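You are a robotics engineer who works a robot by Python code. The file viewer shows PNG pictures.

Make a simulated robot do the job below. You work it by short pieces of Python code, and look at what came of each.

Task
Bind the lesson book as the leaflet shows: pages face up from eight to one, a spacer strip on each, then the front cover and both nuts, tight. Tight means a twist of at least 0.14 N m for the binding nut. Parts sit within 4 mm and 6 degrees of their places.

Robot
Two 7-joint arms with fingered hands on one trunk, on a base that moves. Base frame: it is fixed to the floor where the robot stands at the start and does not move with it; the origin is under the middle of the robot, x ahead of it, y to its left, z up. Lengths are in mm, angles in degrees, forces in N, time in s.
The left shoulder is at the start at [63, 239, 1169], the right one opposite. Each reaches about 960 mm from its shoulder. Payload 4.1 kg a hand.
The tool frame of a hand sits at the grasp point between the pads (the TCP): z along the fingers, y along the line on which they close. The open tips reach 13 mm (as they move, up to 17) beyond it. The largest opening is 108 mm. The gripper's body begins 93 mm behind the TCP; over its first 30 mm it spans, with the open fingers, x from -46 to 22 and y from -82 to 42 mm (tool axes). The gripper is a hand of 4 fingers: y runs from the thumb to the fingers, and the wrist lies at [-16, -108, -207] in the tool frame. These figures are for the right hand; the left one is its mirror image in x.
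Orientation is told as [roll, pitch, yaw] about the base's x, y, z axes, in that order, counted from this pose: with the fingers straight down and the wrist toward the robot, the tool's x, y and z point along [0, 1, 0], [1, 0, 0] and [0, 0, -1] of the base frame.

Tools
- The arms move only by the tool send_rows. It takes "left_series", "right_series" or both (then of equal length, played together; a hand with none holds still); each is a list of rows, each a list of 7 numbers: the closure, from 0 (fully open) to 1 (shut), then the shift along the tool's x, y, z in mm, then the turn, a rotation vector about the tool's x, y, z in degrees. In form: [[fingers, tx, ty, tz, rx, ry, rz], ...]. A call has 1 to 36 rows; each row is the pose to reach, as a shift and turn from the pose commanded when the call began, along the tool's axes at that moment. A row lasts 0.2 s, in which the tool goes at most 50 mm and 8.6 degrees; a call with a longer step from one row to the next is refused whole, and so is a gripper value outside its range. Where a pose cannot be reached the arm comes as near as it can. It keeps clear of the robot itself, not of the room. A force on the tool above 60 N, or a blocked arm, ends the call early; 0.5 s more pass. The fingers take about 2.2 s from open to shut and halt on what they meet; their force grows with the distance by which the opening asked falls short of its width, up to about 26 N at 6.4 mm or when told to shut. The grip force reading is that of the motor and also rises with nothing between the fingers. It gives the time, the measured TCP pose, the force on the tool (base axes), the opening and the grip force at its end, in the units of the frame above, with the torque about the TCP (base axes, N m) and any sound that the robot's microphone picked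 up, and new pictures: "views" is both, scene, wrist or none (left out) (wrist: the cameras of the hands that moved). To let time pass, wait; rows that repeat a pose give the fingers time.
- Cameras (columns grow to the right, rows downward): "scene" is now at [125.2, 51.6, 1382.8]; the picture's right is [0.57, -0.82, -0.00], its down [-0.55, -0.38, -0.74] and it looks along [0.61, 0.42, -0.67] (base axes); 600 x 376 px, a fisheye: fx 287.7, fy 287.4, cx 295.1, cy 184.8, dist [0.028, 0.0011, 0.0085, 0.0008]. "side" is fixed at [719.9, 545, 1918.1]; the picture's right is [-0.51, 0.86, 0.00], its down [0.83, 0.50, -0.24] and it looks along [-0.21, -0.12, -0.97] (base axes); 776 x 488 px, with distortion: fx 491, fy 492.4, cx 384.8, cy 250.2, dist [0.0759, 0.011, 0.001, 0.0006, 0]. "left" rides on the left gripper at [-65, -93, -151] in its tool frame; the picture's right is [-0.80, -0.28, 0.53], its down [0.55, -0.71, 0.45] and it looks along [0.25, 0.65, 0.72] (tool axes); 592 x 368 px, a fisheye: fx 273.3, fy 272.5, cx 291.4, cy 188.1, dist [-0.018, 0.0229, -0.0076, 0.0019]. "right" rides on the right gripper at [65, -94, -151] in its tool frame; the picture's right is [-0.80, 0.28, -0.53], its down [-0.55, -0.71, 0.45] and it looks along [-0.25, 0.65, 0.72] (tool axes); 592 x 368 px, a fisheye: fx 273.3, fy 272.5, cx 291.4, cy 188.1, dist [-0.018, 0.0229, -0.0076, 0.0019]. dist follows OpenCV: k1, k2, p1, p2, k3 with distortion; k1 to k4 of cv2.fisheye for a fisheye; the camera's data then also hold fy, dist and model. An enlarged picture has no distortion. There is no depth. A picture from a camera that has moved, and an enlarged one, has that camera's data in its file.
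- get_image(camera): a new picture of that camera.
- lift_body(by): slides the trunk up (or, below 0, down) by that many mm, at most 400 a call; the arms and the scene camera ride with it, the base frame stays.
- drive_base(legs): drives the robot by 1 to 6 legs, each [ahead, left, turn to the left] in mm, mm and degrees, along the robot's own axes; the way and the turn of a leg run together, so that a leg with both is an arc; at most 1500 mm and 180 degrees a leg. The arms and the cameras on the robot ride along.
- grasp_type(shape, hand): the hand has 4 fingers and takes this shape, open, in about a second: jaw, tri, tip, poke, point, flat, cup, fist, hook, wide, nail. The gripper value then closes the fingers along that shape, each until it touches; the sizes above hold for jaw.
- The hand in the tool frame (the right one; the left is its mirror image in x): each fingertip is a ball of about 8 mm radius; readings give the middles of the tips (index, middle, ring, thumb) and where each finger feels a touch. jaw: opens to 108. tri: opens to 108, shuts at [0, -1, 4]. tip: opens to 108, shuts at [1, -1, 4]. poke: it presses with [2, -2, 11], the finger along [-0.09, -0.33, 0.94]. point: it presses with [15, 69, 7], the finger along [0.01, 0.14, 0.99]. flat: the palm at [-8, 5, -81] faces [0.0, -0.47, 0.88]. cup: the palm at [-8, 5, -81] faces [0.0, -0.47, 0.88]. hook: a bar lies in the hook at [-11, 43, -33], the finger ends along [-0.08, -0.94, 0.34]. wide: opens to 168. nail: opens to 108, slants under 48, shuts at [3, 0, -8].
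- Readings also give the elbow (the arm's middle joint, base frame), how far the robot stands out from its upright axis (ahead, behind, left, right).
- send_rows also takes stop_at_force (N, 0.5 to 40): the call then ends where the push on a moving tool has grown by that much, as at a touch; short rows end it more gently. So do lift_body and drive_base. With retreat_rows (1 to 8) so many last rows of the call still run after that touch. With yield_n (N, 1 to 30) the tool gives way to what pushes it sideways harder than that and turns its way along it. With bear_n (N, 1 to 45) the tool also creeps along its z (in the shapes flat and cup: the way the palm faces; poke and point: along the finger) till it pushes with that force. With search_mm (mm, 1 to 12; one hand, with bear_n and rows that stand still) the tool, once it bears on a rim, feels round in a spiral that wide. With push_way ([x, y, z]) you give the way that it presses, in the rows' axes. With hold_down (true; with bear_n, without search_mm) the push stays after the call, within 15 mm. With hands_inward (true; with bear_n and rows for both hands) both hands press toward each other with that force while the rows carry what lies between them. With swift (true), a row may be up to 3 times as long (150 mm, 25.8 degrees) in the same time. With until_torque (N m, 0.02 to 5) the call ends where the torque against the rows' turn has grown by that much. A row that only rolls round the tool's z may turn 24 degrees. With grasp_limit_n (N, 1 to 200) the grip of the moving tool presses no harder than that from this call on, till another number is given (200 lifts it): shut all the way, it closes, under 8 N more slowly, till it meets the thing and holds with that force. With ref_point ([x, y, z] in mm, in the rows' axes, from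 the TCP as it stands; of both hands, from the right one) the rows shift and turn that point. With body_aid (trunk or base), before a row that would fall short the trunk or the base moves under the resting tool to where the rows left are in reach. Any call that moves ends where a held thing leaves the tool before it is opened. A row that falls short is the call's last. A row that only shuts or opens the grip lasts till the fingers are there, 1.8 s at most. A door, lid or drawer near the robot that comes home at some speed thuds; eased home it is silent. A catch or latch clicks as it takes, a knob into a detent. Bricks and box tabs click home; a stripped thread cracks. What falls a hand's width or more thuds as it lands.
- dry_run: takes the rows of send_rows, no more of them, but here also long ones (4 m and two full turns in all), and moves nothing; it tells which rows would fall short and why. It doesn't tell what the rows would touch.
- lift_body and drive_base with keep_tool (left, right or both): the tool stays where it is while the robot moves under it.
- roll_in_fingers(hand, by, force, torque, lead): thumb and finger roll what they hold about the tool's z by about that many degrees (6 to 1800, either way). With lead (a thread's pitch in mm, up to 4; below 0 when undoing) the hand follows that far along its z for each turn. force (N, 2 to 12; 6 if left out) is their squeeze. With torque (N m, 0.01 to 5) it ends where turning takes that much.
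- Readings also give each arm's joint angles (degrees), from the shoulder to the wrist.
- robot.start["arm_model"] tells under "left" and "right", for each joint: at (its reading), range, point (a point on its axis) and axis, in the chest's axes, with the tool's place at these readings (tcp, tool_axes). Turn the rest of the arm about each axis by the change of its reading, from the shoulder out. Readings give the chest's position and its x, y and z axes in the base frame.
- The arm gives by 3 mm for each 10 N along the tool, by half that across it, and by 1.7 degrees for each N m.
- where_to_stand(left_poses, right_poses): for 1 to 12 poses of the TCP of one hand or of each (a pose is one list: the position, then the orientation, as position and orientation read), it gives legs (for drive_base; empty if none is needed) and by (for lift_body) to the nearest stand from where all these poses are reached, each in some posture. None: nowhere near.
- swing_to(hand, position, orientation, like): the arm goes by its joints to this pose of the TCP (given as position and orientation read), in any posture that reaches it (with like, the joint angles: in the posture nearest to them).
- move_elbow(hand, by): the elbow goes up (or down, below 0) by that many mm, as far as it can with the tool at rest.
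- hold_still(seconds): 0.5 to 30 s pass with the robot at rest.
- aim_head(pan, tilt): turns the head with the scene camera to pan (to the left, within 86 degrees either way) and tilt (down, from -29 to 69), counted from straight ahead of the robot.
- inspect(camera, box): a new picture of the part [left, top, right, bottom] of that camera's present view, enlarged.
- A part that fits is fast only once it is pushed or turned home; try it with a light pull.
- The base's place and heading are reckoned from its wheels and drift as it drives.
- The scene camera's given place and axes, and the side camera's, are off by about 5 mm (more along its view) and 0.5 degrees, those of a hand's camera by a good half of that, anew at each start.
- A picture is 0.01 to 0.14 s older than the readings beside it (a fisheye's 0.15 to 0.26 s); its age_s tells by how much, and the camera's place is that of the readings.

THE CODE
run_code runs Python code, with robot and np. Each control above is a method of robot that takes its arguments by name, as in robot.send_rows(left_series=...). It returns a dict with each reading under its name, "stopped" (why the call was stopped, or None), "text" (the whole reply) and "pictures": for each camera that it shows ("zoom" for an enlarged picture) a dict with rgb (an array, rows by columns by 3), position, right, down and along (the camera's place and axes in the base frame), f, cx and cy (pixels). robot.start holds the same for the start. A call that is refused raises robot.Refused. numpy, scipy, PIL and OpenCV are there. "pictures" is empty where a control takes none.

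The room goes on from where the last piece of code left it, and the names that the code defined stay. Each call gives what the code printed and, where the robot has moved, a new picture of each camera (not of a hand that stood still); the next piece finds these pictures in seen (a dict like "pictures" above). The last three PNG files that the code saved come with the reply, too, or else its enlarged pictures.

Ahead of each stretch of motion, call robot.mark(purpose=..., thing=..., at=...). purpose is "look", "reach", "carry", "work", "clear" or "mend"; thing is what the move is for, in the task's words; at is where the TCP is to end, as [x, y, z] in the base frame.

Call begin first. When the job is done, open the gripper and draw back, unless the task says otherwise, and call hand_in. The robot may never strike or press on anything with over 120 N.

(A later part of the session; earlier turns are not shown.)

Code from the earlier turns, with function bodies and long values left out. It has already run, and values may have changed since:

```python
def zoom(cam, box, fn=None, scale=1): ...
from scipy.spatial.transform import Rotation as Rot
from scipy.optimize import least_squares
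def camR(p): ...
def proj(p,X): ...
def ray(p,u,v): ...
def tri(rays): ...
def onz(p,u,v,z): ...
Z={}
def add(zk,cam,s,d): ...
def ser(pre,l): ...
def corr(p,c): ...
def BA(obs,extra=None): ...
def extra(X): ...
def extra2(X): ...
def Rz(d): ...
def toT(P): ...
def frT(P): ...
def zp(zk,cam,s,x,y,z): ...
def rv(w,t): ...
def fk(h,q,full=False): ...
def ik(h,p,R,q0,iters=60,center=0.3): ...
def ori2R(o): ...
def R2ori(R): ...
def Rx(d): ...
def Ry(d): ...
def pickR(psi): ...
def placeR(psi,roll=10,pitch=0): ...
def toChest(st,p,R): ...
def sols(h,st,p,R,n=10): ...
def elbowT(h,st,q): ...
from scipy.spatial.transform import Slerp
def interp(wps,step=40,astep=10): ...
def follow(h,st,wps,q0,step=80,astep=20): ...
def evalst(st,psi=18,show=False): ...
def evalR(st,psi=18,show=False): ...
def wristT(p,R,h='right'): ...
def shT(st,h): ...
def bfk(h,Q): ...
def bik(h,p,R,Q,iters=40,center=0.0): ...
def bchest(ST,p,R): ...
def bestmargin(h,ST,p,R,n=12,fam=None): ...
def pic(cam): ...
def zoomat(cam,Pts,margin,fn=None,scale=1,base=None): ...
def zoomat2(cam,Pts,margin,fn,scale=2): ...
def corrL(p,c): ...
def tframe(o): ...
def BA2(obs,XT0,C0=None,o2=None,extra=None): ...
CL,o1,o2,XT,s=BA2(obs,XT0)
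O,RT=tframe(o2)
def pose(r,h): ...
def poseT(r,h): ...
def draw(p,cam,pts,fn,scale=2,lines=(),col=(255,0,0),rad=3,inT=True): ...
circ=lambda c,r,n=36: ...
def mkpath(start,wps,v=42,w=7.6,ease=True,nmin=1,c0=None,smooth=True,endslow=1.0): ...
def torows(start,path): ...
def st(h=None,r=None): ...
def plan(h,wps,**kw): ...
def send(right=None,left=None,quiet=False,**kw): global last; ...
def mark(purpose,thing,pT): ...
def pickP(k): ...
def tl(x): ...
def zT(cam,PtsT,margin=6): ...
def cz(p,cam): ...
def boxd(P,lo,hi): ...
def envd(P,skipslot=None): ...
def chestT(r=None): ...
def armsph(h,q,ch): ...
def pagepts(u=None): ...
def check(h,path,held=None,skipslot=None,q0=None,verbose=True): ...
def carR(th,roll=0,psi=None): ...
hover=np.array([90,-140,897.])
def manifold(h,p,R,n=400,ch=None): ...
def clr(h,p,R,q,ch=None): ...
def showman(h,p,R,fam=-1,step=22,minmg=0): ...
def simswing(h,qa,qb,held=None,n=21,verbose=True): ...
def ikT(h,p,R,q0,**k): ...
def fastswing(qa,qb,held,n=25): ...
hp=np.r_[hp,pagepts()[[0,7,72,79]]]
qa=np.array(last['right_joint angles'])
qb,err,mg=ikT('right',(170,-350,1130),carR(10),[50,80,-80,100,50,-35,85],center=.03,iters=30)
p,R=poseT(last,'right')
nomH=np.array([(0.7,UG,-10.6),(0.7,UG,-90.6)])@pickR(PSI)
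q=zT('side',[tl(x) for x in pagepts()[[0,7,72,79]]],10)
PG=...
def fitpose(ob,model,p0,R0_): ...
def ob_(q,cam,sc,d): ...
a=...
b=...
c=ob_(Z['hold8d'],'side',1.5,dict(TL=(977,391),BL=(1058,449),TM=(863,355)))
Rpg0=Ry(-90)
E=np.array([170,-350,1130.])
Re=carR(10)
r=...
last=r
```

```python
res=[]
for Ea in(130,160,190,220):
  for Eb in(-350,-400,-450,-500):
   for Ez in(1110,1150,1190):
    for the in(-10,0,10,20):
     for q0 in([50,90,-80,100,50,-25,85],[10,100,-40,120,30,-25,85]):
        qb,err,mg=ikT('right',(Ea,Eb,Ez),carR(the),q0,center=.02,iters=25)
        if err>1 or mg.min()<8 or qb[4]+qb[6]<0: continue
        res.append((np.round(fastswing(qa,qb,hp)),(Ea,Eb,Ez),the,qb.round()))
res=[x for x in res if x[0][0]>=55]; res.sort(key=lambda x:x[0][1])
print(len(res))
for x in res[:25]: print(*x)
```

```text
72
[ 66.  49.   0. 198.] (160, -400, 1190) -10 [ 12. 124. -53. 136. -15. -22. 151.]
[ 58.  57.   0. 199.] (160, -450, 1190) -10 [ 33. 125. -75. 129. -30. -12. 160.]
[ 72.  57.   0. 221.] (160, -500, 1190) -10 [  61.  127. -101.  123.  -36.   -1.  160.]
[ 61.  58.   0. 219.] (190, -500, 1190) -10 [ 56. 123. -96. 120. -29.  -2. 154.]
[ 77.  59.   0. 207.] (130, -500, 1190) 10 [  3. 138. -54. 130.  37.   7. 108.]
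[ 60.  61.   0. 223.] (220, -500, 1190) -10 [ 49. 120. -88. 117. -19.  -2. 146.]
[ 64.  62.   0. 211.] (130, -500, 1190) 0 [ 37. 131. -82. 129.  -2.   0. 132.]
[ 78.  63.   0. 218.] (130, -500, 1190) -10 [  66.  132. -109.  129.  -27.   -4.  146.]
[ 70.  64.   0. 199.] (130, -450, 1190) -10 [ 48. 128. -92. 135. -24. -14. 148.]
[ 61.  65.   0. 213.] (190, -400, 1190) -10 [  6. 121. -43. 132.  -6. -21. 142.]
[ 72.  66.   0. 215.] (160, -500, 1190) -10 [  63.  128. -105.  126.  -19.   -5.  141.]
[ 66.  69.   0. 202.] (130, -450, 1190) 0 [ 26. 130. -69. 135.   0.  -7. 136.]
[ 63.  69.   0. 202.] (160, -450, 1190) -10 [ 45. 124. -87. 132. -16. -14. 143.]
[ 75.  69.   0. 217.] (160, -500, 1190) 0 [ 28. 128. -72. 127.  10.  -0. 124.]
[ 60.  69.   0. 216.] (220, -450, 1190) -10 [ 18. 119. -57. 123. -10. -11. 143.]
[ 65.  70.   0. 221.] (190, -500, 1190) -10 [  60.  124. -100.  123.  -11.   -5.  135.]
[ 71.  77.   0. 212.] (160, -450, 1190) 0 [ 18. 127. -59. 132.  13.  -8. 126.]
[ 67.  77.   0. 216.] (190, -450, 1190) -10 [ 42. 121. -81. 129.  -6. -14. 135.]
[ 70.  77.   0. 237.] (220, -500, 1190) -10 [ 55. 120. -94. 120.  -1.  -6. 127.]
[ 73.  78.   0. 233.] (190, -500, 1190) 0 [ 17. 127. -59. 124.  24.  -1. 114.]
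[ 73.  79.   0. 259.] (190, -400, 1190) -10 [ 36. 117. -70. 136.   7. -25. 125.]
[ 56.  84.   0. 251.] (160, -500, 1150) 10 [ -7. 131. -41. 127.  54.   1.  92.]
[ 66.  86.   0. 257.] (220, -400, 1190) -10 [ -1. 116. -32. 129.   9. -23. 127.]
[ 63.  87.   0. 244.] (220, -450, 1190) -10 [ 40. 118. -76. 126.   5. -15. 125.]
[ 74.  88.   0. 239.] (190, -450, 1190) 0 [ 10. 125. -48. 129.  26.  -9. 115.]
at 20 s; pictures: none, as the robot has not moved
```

```python
cands=[x for x in res if x[3][5]<=-12 and x[3][3]<=134 and x[0][0]>=60]
for x in cands[:14]:
    try:
        r=robot.swing_to(hand='right',position=[float(v) for v in frT(x[1])],orientation=[float(v) for v in R2ori(RT@carR(x[2]))],like=[float(v) for v in x[3]]); last=r; print('OK',*x); st('right'); break
    except robot.Refused as e: print('refused',*x,e)
p,R=poseT(last,'right')
q=zT('right',[tl(x) for x in pagepts()[[0,7,72,79]]],6); Z['hold8b']=q
draw(q,'right',[tl(x) for x in nomH],'s1.png',2)
```

```text
refused [ 61.  65.   0. 213.] (190, -400, 1190) -10 [  6. 121. -43. 132.  -6. -21. 142.] it found no way there; nothing moved
refused [ 63.  69.   0. 202.] (160, -450, 1190) -10 [ 45. 124. -87. 132. -16. -14. 143.] it found no way there; nothing moved
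refused [ 67.  77.   0. 216.] (190, -450, 1190) -10 [ 42. 121. -81. 129.  -6. -14. 135.] it found no way there; nothing moved
refused [ 66.  86.   0. 257.] (220, -400, 1190) -10 [ -1. 116. -32. 129.   9. -23. 127.] it found no way there; nothing moved
refused [ 63.  87.   0. 244.] (220, -450, 1190) -10 [ 40. 118. -76. 126.   5. -15. 125.] it found no way there; nothing moved
refused [ 80.  95.   0. 295.] (220, -400, 1190) -10 [ 38. 113. -69. 132.  16. -26. 117.] it found no way there; nothing moved
refused [ 77. 110.   0. 345.] (220, -350, 1150) -10 [ 37. 102. -67. 134.  13. -38. 117.] it found no way there; nothing moved
refused [ 80. 119.   0. 334.] (220, -450, 1190) 0 [  8. 120. -38. 127.  50. -16.  93.] it found no way there; nothing moved
refused [ 82. 124.   0. 369.] (160, -450, 1190) 10 [  3. 131. -35. 134.  78. -13.  76.] it found no way there; nothing moved
refused [ 71. 126.   0. 431.] (220, -400, 1190) 0 [ 53. 111. -74. 133.  51. -32.  90.] it found no way there; nothing moved
refused [ 73. 128.   0. 428.] (220, -400, 1190) 0 [ 17. 111. -37. 132.  52. -31.  91.] it found no way there; nothing moved
refused [ 82. 130.   0. 381.] (190, -450, 1190) 0 [ 47. 120. -76. 134.  50. -22.  88.] it found no way there; nothing moved
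refused [ 67. 131.   0. 388.] (220, -400, 1150) 0 [ 46. 108. -75. 131.  39. -29.  98.] it found no way there; nothing moved
refused [ 77. 134.   0. 423.] (220, -350, 1150) 0 [ 49. 102. -73. 133.  38. -38. 101.] it found no way there; nothing moved
at 20 s; pictures: scene, side, s1.png
```

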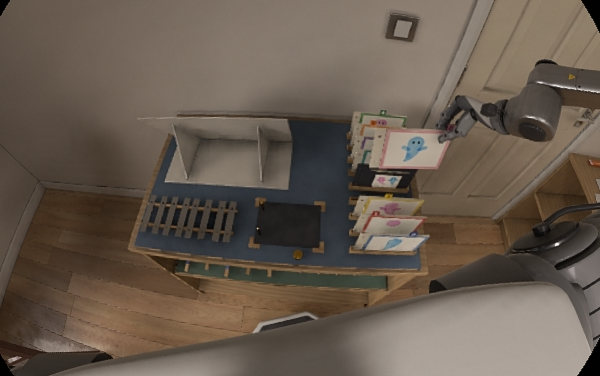

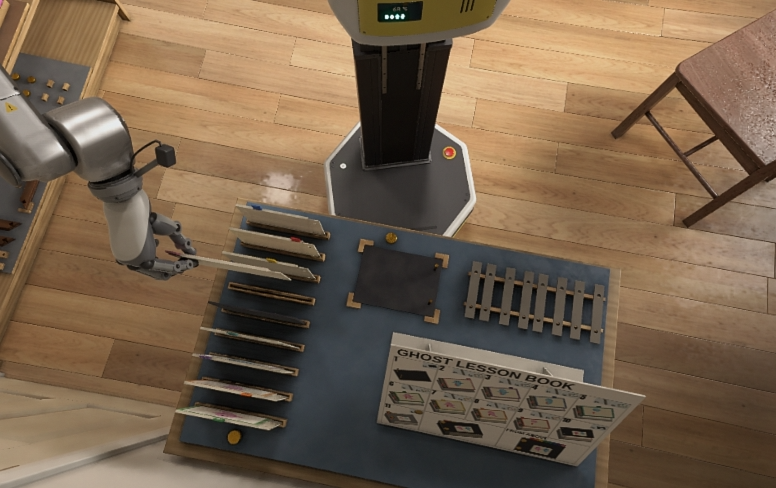

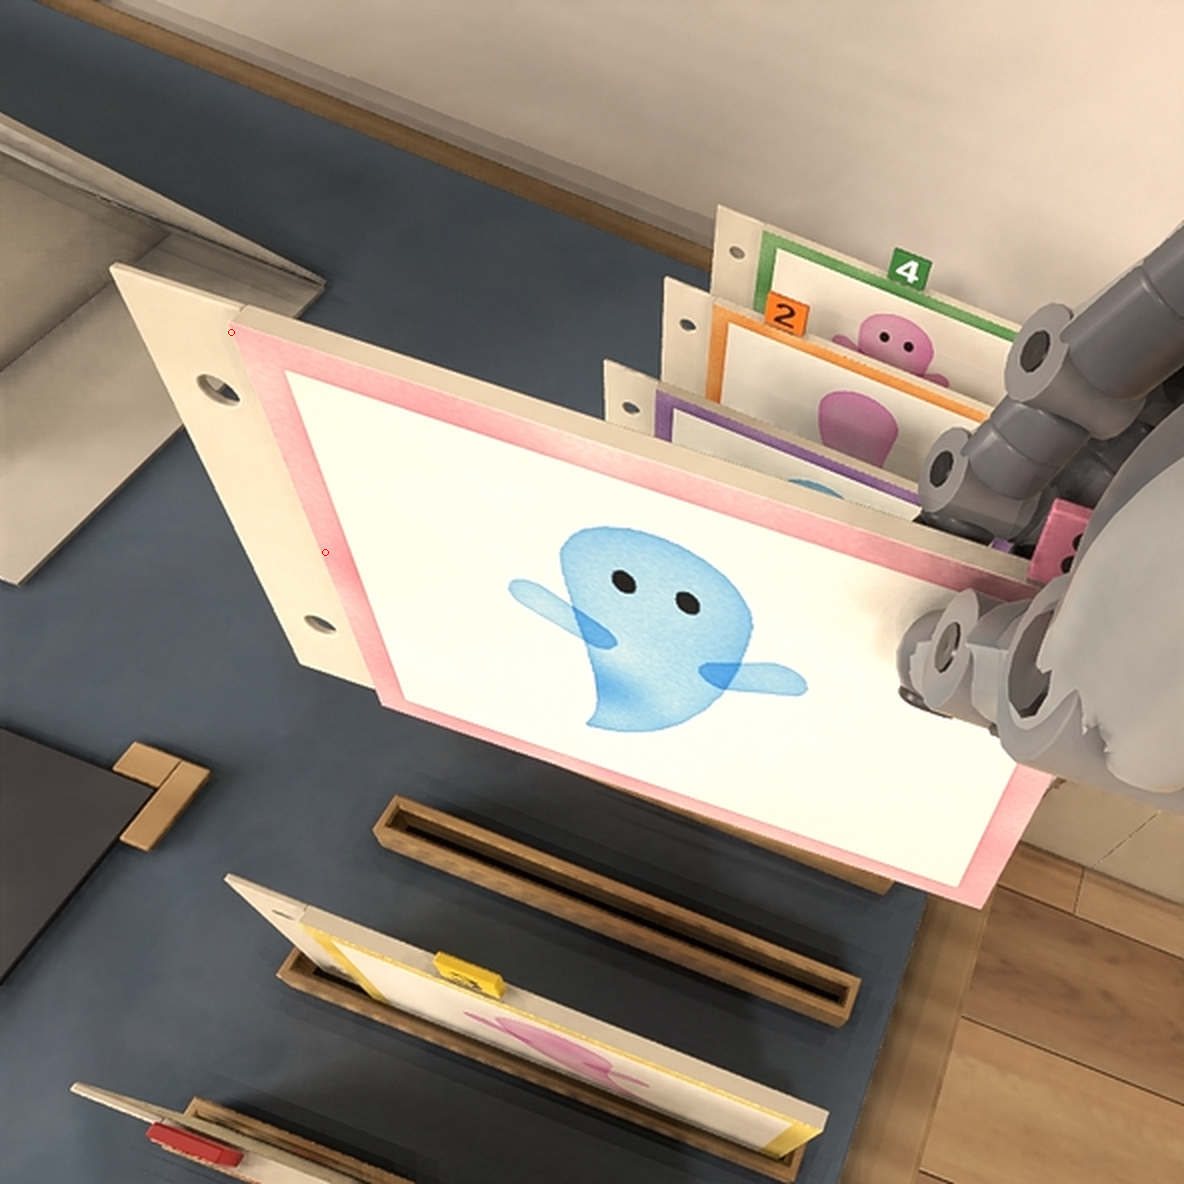

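```python
def jpath(h,qs,n):
    ch=chestT(); out=[]; qs=np.array(qs,float)
    for t in np.linspace(0,len(qs)-1,n+1)[1:]:
        i=min(int(t),len(qs)-2); q=qs[i]+(qs[i+1]-qs[i])*(t-i); p,R=fk(h,q); out.append((ch[1]@p+ch[0],ch[1]@R,1.0))
    return out
s0=poseT(last,'right')
qb,err,mg=ikT('right',(170,-350,1130),carR(10),[50,80,-80,100,50,-35,85],center=.03,iters=30)
path=jpath('right',[qa,qb],24)
path+=[((130,-260,1080),carR(45),1),((100,-170,960),carR(80,5),1),(hover,carR(90,10),1)]
path=[(np.array(p,float),R,c) for p,R,c in path]
d=robot.dry_run(right_series=torows(s0,path)); print(d['text']); print(d.keys())
d=robot.dry_run(right_series=torows(s0,path[:24])); print(d['text'])
```

```text
right hand would fall short: row 12, 13, 14, 15, 16, 17 (row 12: joint 3, 7 at its end (1 is at the shoulder); short by 3.0 mm and 58.0 degrees; another posture of the arm reaches the last pose; with body_aid the robot looks for a place from which the rows are in reach)
right fingertips at the last pose, as now bent (base frame): [[600.0, 437.0, 890.0], [600.0, 417.0, 893.0], [674.0, 402.0, 910.0], [600.0, 430.0, 906.0]]
dict_keys(['stopped', 'text', 'right hand would fall short', 'right fingertips at the last pose, as now bent (base frame)', 'pictures'])
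right hand would fall short: row 12, 13, 14, 15, 16, 17 (row 12: joint 3, 7 at its end (1 is at the shoulder); short by 3.0 mm and 58.0 degrees; another posture of the arm reaches the last pose; with body_aid the robot looks for a place from which the rows are in reach)
right fingertips at the last pose, as now bent (base frame): [[750.0, 268.0, 1130.0], [755.0, 250.0, 1123.0], [770.0, 211.0, 1189.0], [739.0, 254.0, 1130.0]]
at 20 s; pictures: scene, side
```

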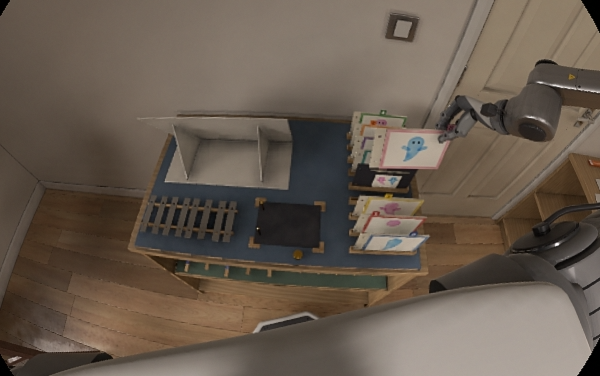

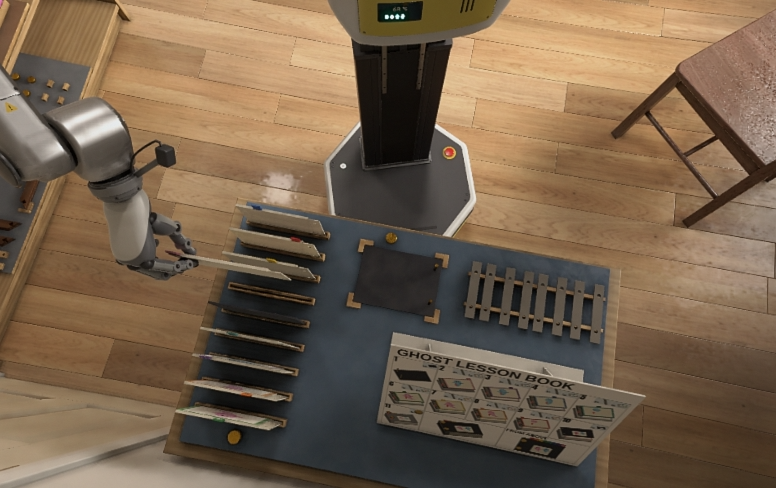

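```python
ax7=np.array([0,0.6,0.8]); wr=np.array([-16,-108,-207.])
def twirl(axis,pivot,total,n,shift=np.zeros(3),c=1.0):
    rows=[]; t=np.linspace(0,1,n+1)[1:]; 
    wt=np.ones(n); wt[[0,-1]]=.45; wt[[1,-2]]=.8; t=np.cumsum(wt)/wt.sum()
    for s in t:
        Rr=Rot.from_rotvec(np.radians(total*s)*axis).as_matrix()
        rows.append([c]+[float(x) for x in pivot-Rr@pivot+shift*s]+[float(x) for x in axis*total*s])
    return rows
def rows2path(s0,rows): return [(s0[0]+s0[1]@np.array(r[1:4]),s0[1]@Rot.from_rotvec(np.radians(r[4:7])).as_matrix(),r[0]) for r in rows]
print('axis7 sign', (fk('right',qa,True)[3][6]@fk('right',qa)[1]))
for shT_ in([0,0,0],[40,40,0],[60,60,30]):
    rows=twirl(ax7,wr,360,24,s0[1].T@np.array(shT_,float))
    print(shT_,robot.dry_run(right_series=rows)['text'].split('\n')[0])
rows=twirl(ax7,wr,360,24,s0[1].T@np.array([40,40,0.]))
check('right',rows2path(s0,rows),pagepts())
```

```text
axis7 sign [-0.   0.6  0.8]
[0, 0, 0] right hand would fall short: row 20, 21, 22, 23, 24 (row 20: joint 3, 7 at its end (1 is at the shoulder); short by 7.0 mm and 8.0 degrees; another posture of the arm reaches the last pose; with body_aid the robot looks for a place from which the rows are in reach)
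[40, 40, 0] right hand would fall short: row 23, 24 (row 23: joint 6, 7 at its end (1 is at the shoulder); short by 4.0 mm and 3.0 degrees; another posture of the arm reaches the last pose; with body_aid the robot looks for a place from which the rows are in reach)
[60, 60, 30] right hand would fall short: row 23, 24 (row 23: joint 6, 7 at its end (1 is at the shoulder); short by 12.0 mm and 12.0 degrees; another posture of the arm reaches the last pose; with body_aid the robot looks for a place from which the rows are in reach)
0 [ 133. -414. 1132.] [  20.  117.  -47.  125. -114.   19.  -97.] err 0.0 hand 187 ('pgC', 1) held 88 tab3
1 [ 139. -407. 1137.] [  22.  117.  -48.  125. -114.   20.  -85.] err 0.0 hand 190 ('pgC', 1) held 94 tab3
2 [ 147. -400. 1144.] [  24.  116.  -50.  125. -114.   21.  -69.] err 0.0 hand 194 ('tab5', 1) held 95 tab3
3 [ 158. -396. 1152.] [  26.  116.  -51.  125. -114.   22.  -54.] err 0.0 hand 196 ('tab5', 1) held 111 tab3
4 [ 169. -395. 1158.] [  27.  115.  -52.  125. -113.   22.  -38.] err 0.0 hand 199 ('tab5', 1) held 131 pgC
5 [ 179. -397. 1164.] [  28.  115.  -52.  124. -113.   23.  -22.] err 0.0 hand 202 ('tab5', 1) held 149 pgC
6 [ 190. -402. 1169.] [  29.  114.  -53.  124. -113.   24.   -7.] err 0.0 hand 203 ('tab5', 4) held 126 wall
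7 [ 198. -408. 1171.] [  30.  114.  -53.  124. -113.   24.    9.] err 0.0 hand 202 ('tab5', 6) held 104 wall
8 [ 205. -417. 1171.] [  30.  113.  -53.  124. -113.   25.   25.] err 0.0 hand 200 ('tab5', 6) held 92 wall
9 [ 210. -426. 1170.] [  31.  113.  -53.  124. -113.   25.   41.] err 0.0 hand 199 ('tab5', 6) held 92 wall
10 [ 212. -435. 1166.] [  31.  112.  -53.  124. -113.   26.   57.] err 0.0 hand 197 ('tab5', 6) held 103 wall
11 [ 211. -443. 1161.] [  31.  112.  -53.  123. -112.   26.   73.] err 0.0 hand 196 ('tab5', 6) held 125 wall
12 [ 208. -450. 1155.] [  31.  111.  -53.  123. -112.   27.   89.] err 0.0 hand 195 ('tab5', 6) held 154 wall
13 [ 203. -454. 1147.] [  31.  111.  -53.  123. -112.   27.  104.] err 0.0 hand 191 ('tab5', 3) held 144 pg7
14 [ 197. -455. 1140.] [  31.  111.  -52.  123. -112.   27.  120.] err 0.0 hand 186 ('tab5', 0) held 124 pg7
15 [ 190. -453. 1133.] [  31.  110.  -52.  123. -112.   28.  136.] err 0.0 hand 179 ('pgC', 0) held 94 pgC
16 [ 182. -448. 1127.] [  31.  110.  -51.  122. -112.   28.  152.] err 0.0 hand 174 ('pgC', 0) held 59 pgC
17 [ 175. -441. 1122.] [  30.  109.  -50.  122. -112.   29.  168.] err 0.0 hand 170 ('tab5', 0) held 28 pgC
18 [ 170. -431. 1119.] [  26.  108.  -45.  122. -112.   30.  172.] err 45.0 hand 168 ('tab5', 0) held 28 pgC
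19 [ 166. -419. 1118.] [  18.  107.  -36.  121. -111.   31.  172.] err 100.4 hand 168 ('tab5', 0) held 37 tab3
20 [ 164. -406. 1119.] [   5.  104.  -20.  120. -110.   35.  172.] err 148.6 hand 169 ('tab5', 1) held 47 pgC
21 [ 165. -394. 1123.] [  -5.   66.   17.  119. -117.   72.  172.] err 122.4 hand 170 ('tab5', 1) held 56 pgC
22 [ 168. -384. 1126.] [  17.   16.   49.  126. -148.  115.  172.] err 16.5 hand 46 ('tab6', 31) held 69 pgC
23 [ 170. -379. 1129.] [  21.   11.   54.  127. -153.  115.  172.] err 39.9 hand 37 ('tab6', 31) held 79 pgC
at 20 s; pictures: scene, side
```

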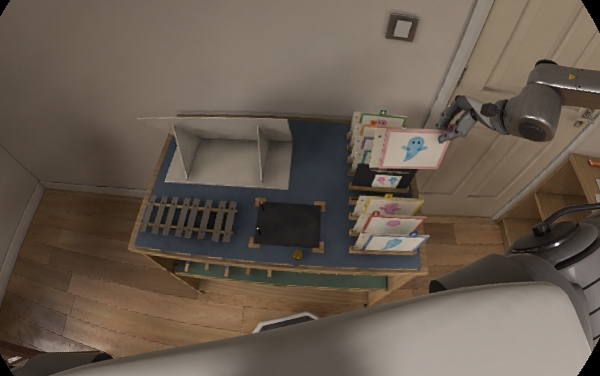

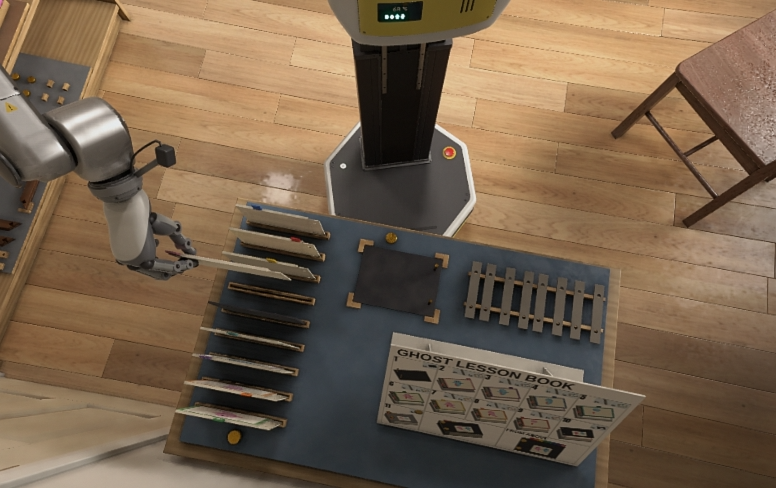

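```python
def torows_u(start,path):
    rows=torows(start,path); prev=np.zeros(3)
    for r in rows:
        w=np.array(r[4:7]); n=np.linalg.norm(w)
        if n>1e-6:
            c=[w,w*(n-360)/n,w*(n+360)/n]; w=min(c,key=lambda x:np.linalg.norm(x-prev))
        r[4:7]=[float(x) for x in w]; prev=w
    return rows
qb,err,mg=ikT('right',(200,-360,1150),carR(10),[50,80,-80,100,50,-35,85],center=.03,iters=30); print(qb.round())
for qs in([qa,qb],[qa,[30,115,-55,128,-95,-20,-10],[40,108,-65,130,-20,-35,60],qb],[qa,[30,115,-55,128,-110,-25,0],[40,108,-65,130,-60,-35,90],qb]):
    path=jpath('right',qs,30); rows=torows_u(s0,path)
    print(np.round([np.linalg.norm(r[4:7]) for r in rows]))
    for n in(24,27,30): print(n,robot.dry_run(right_series=rows[:n])['text'].split('\n')[0])
    print([np.round(fastswing(np.array(a,float),np.array(b,float),hp)) for a,b in zip(qs[:-1],qs[1:])])
```

```text
[ 55. 103. -74. 133.  60. -41.  88.]
[ 13.  25.  38.  50.  63.  76.  88. 101. 113. 126. 138. 151. 163. 176. 188. 200. 212. 225. 237. 249. 261. 273. 285. 296. 308. 320. 331. 342. 351.  10.]
24 every row is in reach
27 every row is in reach
30 right hand would fall short: row 30 (row 30: joint 3, 7 at its end (1 is at the shoulder); short by 2.0 mm and 52.0 degrees; another posture of the arm reaches the last pose; with body_aid the robot looks for a place from which the rows are in reach)
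[array([ 60., 165.,   0., 507.])]
[ 12.  25.  37.  49.  61.  73.  85.  97. 109. 121. 136. 150. 165. 179. 194. 208. 222. 237. 251. 265. 275. 286. 296. 306. 316. 326. 336. 346. 353.  10.]
24 every row is in reach
27 every row is in reach
30 right hand would fall short: row 30 (row 30: joint 3, 6 at its end (1 is at the shoulder); short by 10.0 mm and 157.0 degrees; another posture of the arm reaches the last pose; with body_aid the robot looks for a place from which the rows are in reach)
[array([ 82.,  35.,   0., 250.]), array([ 62.,  44.,   0., 183.]), array([ 96.,  29.,   0., 170.])]
[ 12.  24.  36.  48.  60.  71.  83.  95. 106. 117. 131. 144. 158. 172. 185. 199. 212. 226. 239. 252. 263. 275. 287. 298. 310. 321. 333. 344. 354.  10.]
24 every row is in reach
27 every row is in reach
30 right hand would fall short: row 30 (row 30: joint 3, 7 at its end (1 is at the shoulder); short by 3.0 mm and 39.0 degrees; another posture of the arm reaches the last pose; with body_aid the robot looks for a place from which the rows are in reach)
[array([ 82.,  31.,   0., 248.]), array([ 96.,  23.,   0., 107.]), array([ 99.,  65.,   0., 235.])]
at 20 s; pictures: scene, side
```

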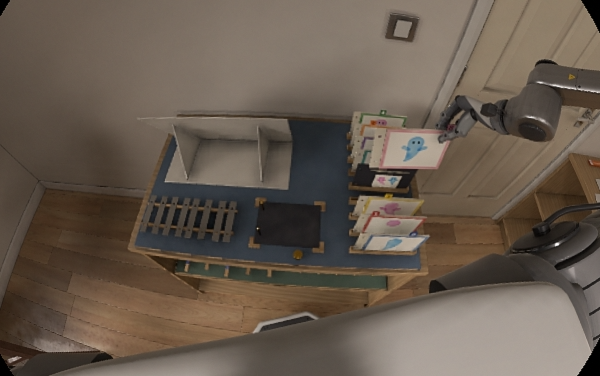

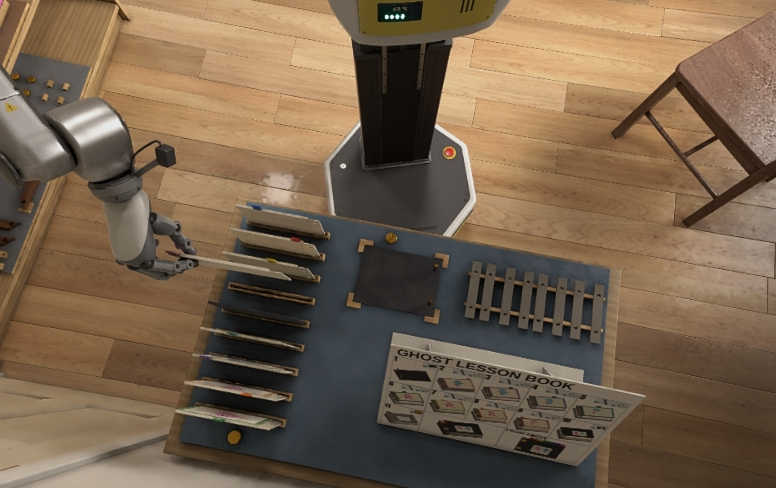

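```python
qmid=[36,111,-61,129,-50,-32,35]
path=jpath('right',[qa,[30,115,-55,128,-98,-18,-20],qmid],60)
# resample with easing
def resample(path,s0,v,w,e0=True,e1=True):
    P=[s0[0]]+[x[0] for x in path]; Rr=Rot.from_matrix([s0[1]]+[x[1] for x in path]); Cc=[path[0][2]]+[x[2] for x in path]
    dd=np.maximum(np.linalg.norm(np.diff(P,axis=0),axis=1)/v,np.degrees((Rr[:-1].inv()*Rr[1:]).magnitude())/w)+1e-9; L=np.r_[0,np.cumsum(dd)]
    n=int(np.ceil(L[-1]))
    while True:
        wt=np.ones(n)
        if e0: wt[0]=.4; wt[1]=.75
        if e1: wt[-1]=.4; wt[-2]=.75
        if wt.sum()>=L[-1]: break
        n+=1
    t=np.minimum(np.cumsum(wt)/wt.sum()*L[-1],L[-1]); sl=Slerp(L,Rr); P=np.array(P)
    return [(np.array([np.interp(x,L,P[:,j]) for j in range(3)]),sl(x).as_matrix(),float(np.interp(x,L,Cc))) for x in t]
path=resample(path,s0,45,13); rows=torows_u(s0,path); print(len(rows),robot.dry_run(right_series=rows)['text'].split('\n')[0])
print(fastswing(np.array([30,115,-55,128,-98,-18,-20.]),np.array(qmid,float),hp))
r=send(right=rows,swift=True)
```

```text
19 every row is in reach
(np.float64(58.908312957509224), np.float64(24.21069029597092), np.float64(0.0), np.float64(138.65009911891545))
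right T [ 262.2 -361.  1344.4] ori [-100.2   20.6   83.1] open 0.3 gf 26.2 F [ 0.1 -0.1 -0.4] tq [ 0.03  0.03 -0.01] q [ 17. 113. -42. 128. -51. -32.  39.] tips [[11.4, 4.9, 3.3], [-7.7, 7.2, 4.5], [-27.0, -4.3, -70.9], [1.1, -9.5, 1.5]] {'right_touch': [[10.5, 0.0, 3.0], [-7.7, 2.1, 4.4], None, [0.8, -3.6, 3.1]]}
t 24.3 stopped None chest z 1371.5 {}
at 24 s; pictures: scene, right, side
```

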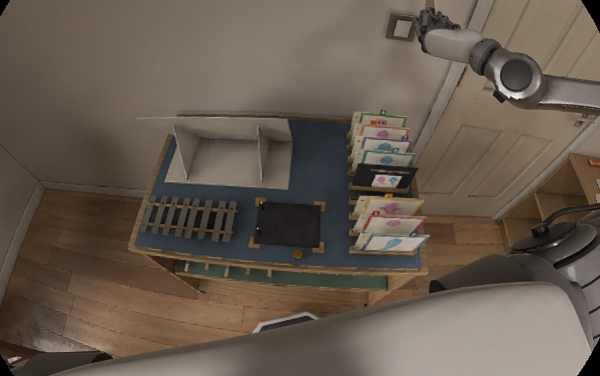

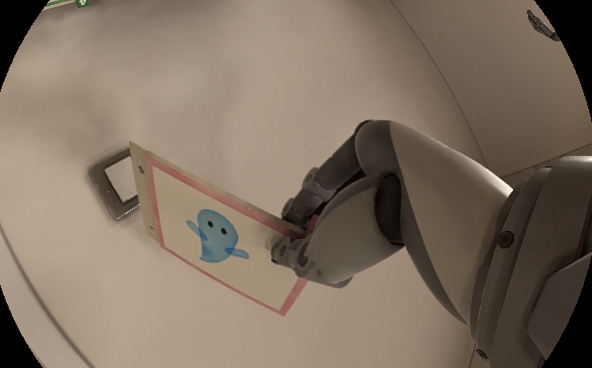

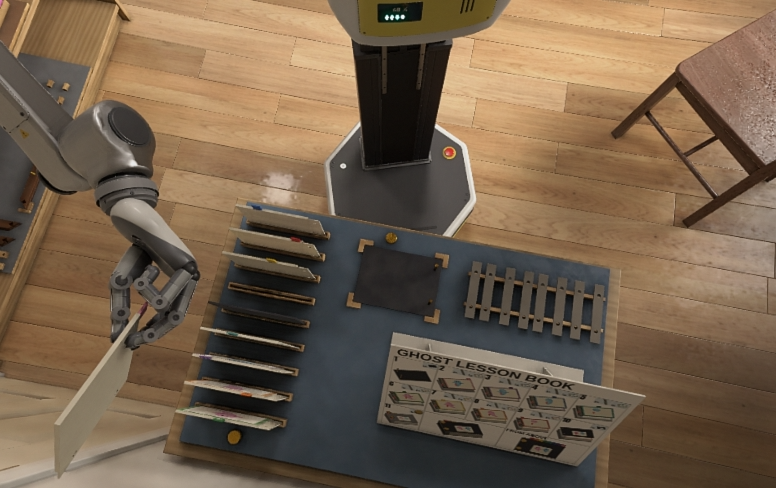

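```python
s0=poseT(last,'right'); qa=np.array(last['right_joint angles'])
E=(165,-300,1125); qb,err,mg=ikT('right',E,carR(30),[40,90,-60,120,70,-50,85],center=.03,iters=30); print(qb.round(),err)
simswing('right',qa,qb,pagepts(),9)
path=jpath('right',[qa,qb],30)
hover1=np.array([90,-140,925.])
path+=mkpath(path[-1][:2],[((120,-205,1040),carR(65,2),1),((95,-150,965),carR(86,7),1),(hover1,carR(90,10),1)],v=8,w=2,ease=False,c0=1)
path=resample(path,s0,42,11); rows=torows_u(s0,path); print(len(rows),robot.dry_run(right_series=rows)['text'].split('\n')[0])
check('right',path,pagepts())
```

```text
[ 49.  90. -57. 129.  84. -61.  82.] 2.1782835271339666e-13
0.0 [ 259. -363. 1345.] [-100.   20.   83.] hand 218 wall held 59 wall
0.12 [ 284. -387. 1339.] [-87.   4.  76.] hand 193 wall held 59 wall
0.25 [ 302. -406. 1318.] [-71.  -9.  66.] hand 173 wall held 73 wall
0.38 [ 309. -417. 1285.] [-52. -17.  52.] hand 164 wall held 87 wall
0.5 [ 305. -415. 1245.] [-32. -19.  36.] hand 164 wall held 111 wall
0.62 [ 288. -400. 1203.] [-13. -13.  21.] hand 169 wall held 83 tab2
0.75 [ 258. -374. 1166.] [ 1. -2. 11.] hand 189 wall held 75 pg5
0.88 [ 217. -339. 1138.] [12. 13.  4.] hand 176 tab5 held 82 pgC
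1.0 [ 165. -300. 1125.] [19. 30. -0.] hand 176 pgC held 81 tab3
24 every row is in reach
0 [ 265. -367. 1345.] [ 17. 112. -42. 128. -47. -33.  39.] err 0.0 hand 212 ('wall', 0) held 57 wall
1 [ 273. -376. 1344.] [ 17. 111. -41. 128. -42. -34.  42.] err 0.0 hand 204 ('wall', 0) held 57 wall
2 [ 284. -387. 1339.] [ 18. 110. -40. 128. -34. -36.  44.] err 0.0 hand 193 ('wall', 1) held 59 wall
3 [ 294. -397. 1331.] [ 18. 108. -40. 128. -25. -38.  46.] err 0.0 hand 182 ('wall', 1) held 64 wall
4 [ 301. -405. 1319.] [ 19. 106. -39. 128. -17. -40.  48.] err 0.0 hand 174 ('wall', 1) held 72 wall
5 [ 306. -412. 1305.] [ 20. 105. -39. 128.  -8. -42.  50.] err 0.0 hand 168 ('wall', 1) held 83 wall
6 [ 309. -416. 1288.] [ 21. 103. -39. 128.   0. -44.  52.] err 0.0 hand 164 ('wall', 1) held 86 wall
7 [ 309. -417. 1268.] [ 23. 101. -39. 128.   9. -46.  54.] err 0.0 hand 164 ('wall', 1) held 94 wall
8 [ 305. -415. 1247.] [ 25.  99. -39. 128.  18. -48.  56.] err 0.0 hand 164 ('wall', 6) held 108 wall
9 [ 299. -410. 1226.] [ 26.  97. -39. 128.  26. -51.  59.] err 0.0 hand 165 ('wall', 6) held 95 tab2
10 [ 289. -401. 1204.] [ 28.  96. -40. 128.  35. -53.  62.] err 0.0 hand 169 ('wall', 6) held 84 tab2
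11 [ 275. -388. 1183.] [ 30.  94. -40. 128.  43. -56.  65.] err 0.0 hand 177 ('wall', 6) held 82 pg7
12 [ 257. -372. 1165.] [ 31.  92. -40. 128.  52. -59.  68.] err 0.0 hand 190 ('wall', 6) held 75 pg5
13 [ 235. -354. 1148.] [ 33.  90. -40. 128.  61. -62.  71.] err 0.0 hand 186 ('tab5', 1) held 81 pg5
14 [ 210. -333. 1136.] [ 34.  88. -40. 128.  70. -65.  75.] err 0.0 hand 174 ('tab5', 1) held 83 pgC
15 [ 181. -311. 1127.] [ 36.  86. -41. 128.  79. -67.  79.] err 0.0 hand 175 ('tab5', 1) held 91 tab3
16 [ 158. -285. 1114.] [ 39.  82. -43. 126.  87. -72.  81.] err 0.0 hand 165 ('pgC', 1) held 75 tab3
17 [ 144. -255. 1090.] [ 43.  75. -47. 120.  93. -78.  81.] err 0.0 hand 141 ('pgC', 4) held 63 leaf
18 [ 130. -227. 1063.] [ 46.  68. -51. 112.  99. -81.  82.] err 0.0 hand 109 ('pgC', 6) held 54 leaf
19 [ 118. -200. 1034.] [ 48.  61. -56. 104. 105. -84.  82.] err 0.0 hand 85 ('pgC', 6) held 66 strut
20 [ 106. -174. 1004.] [ 50.  54. -60.  95. 110. -87.  81.] err 0.0 hand 59 ('pgC', 11) held 48 strut
21 [  96. -152.  971.] [ 51.  47. -63.  84. 113. -90.  80.] err 0.0 hand 46 ('pgC', 11) held 48 strut
22 [  92. -143.  941.] [ 51.  42. -66.  77. 114. -92.  78.] err 0.0 hand 41 ('leaf', 19) held 52 strut
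23 [  90. -140.  925.] [ 51.  40. -68.  73. 114. -92.  77.] err 0.0 hand 31 ('leaf', 19) held 40 posts
at 24 s; pictures: scene, side
```

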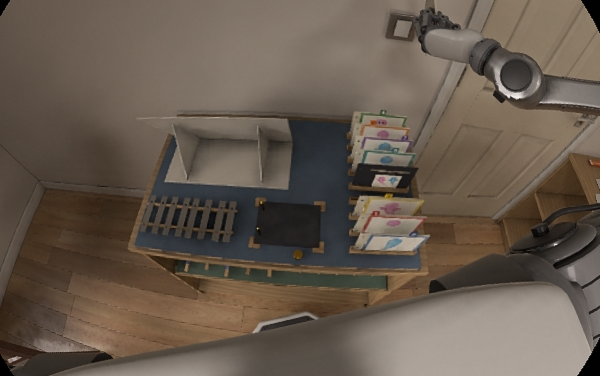

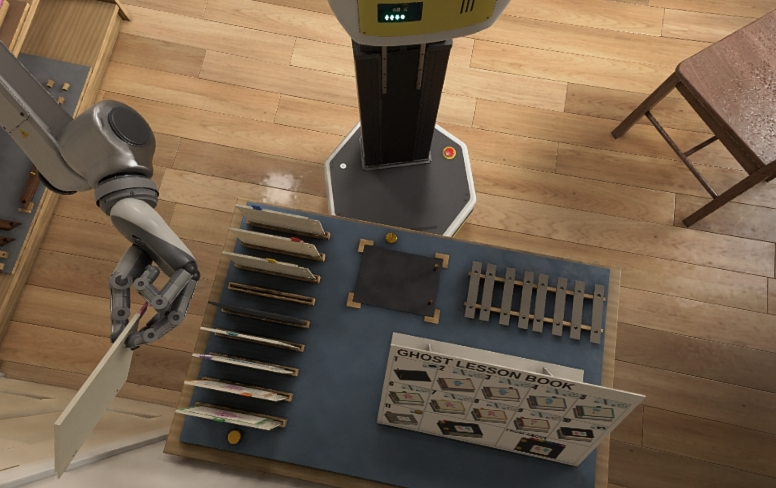

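```python
path=jpath('right',[qa,qb],30)
hover1=np.array([90,-140,935.])
path+=mkpath(path[-1][:2],[((120,-205,1045),carR(65,2),1),((95,-150,972),carR(86,5),1),(hover1,carR(90,6),1)],v=8,w=2,ease=False,c0=1)
path=resample(path,s0,42,11); rows=torows_u(s0,path)
r=send(right=rows,swift=True)
p,R=poseT(last,'right')
pts=[tl(x) for x in pagepts()[[0,7,72,79]]]+[XT['pN'],XT['pF']]
for i,cam in enumerate(['right','scene','side']):
    q=zT(cam,pts,10); Z['h'+cam]=q; draw(q,cam,[tl(x) for x in nomH]+[XT['pN'],XT['pF']],f's{i+1}.png',2)
```

```text
right T [  91.7 -143.   933.2] ori [-67.5  83.8 -86.7] open 0.5 gf 25.5 F [ 0.8 -0.7 -1.1] tq [-0.05  0.01 -0.03] q [ 45.  40. -57.  75. 109. -95.  77.] tips [[10.4, 4.9, 3.5], [-8.8, 5.1, 2.6], [-27.0, -4.3, -70.9], [0.8, -10.0, 1.6]] {'right_touch': [[10.1, 0.4, 4.2], [-8.7, -0.2, 3.0], None, [0.3, -4.6, 2.2]]}
t 30.4 stopped None chest z 1375.4 {}
at 30 s; pictures: scene, right, side, s1.png, s2.png, s3.png
```

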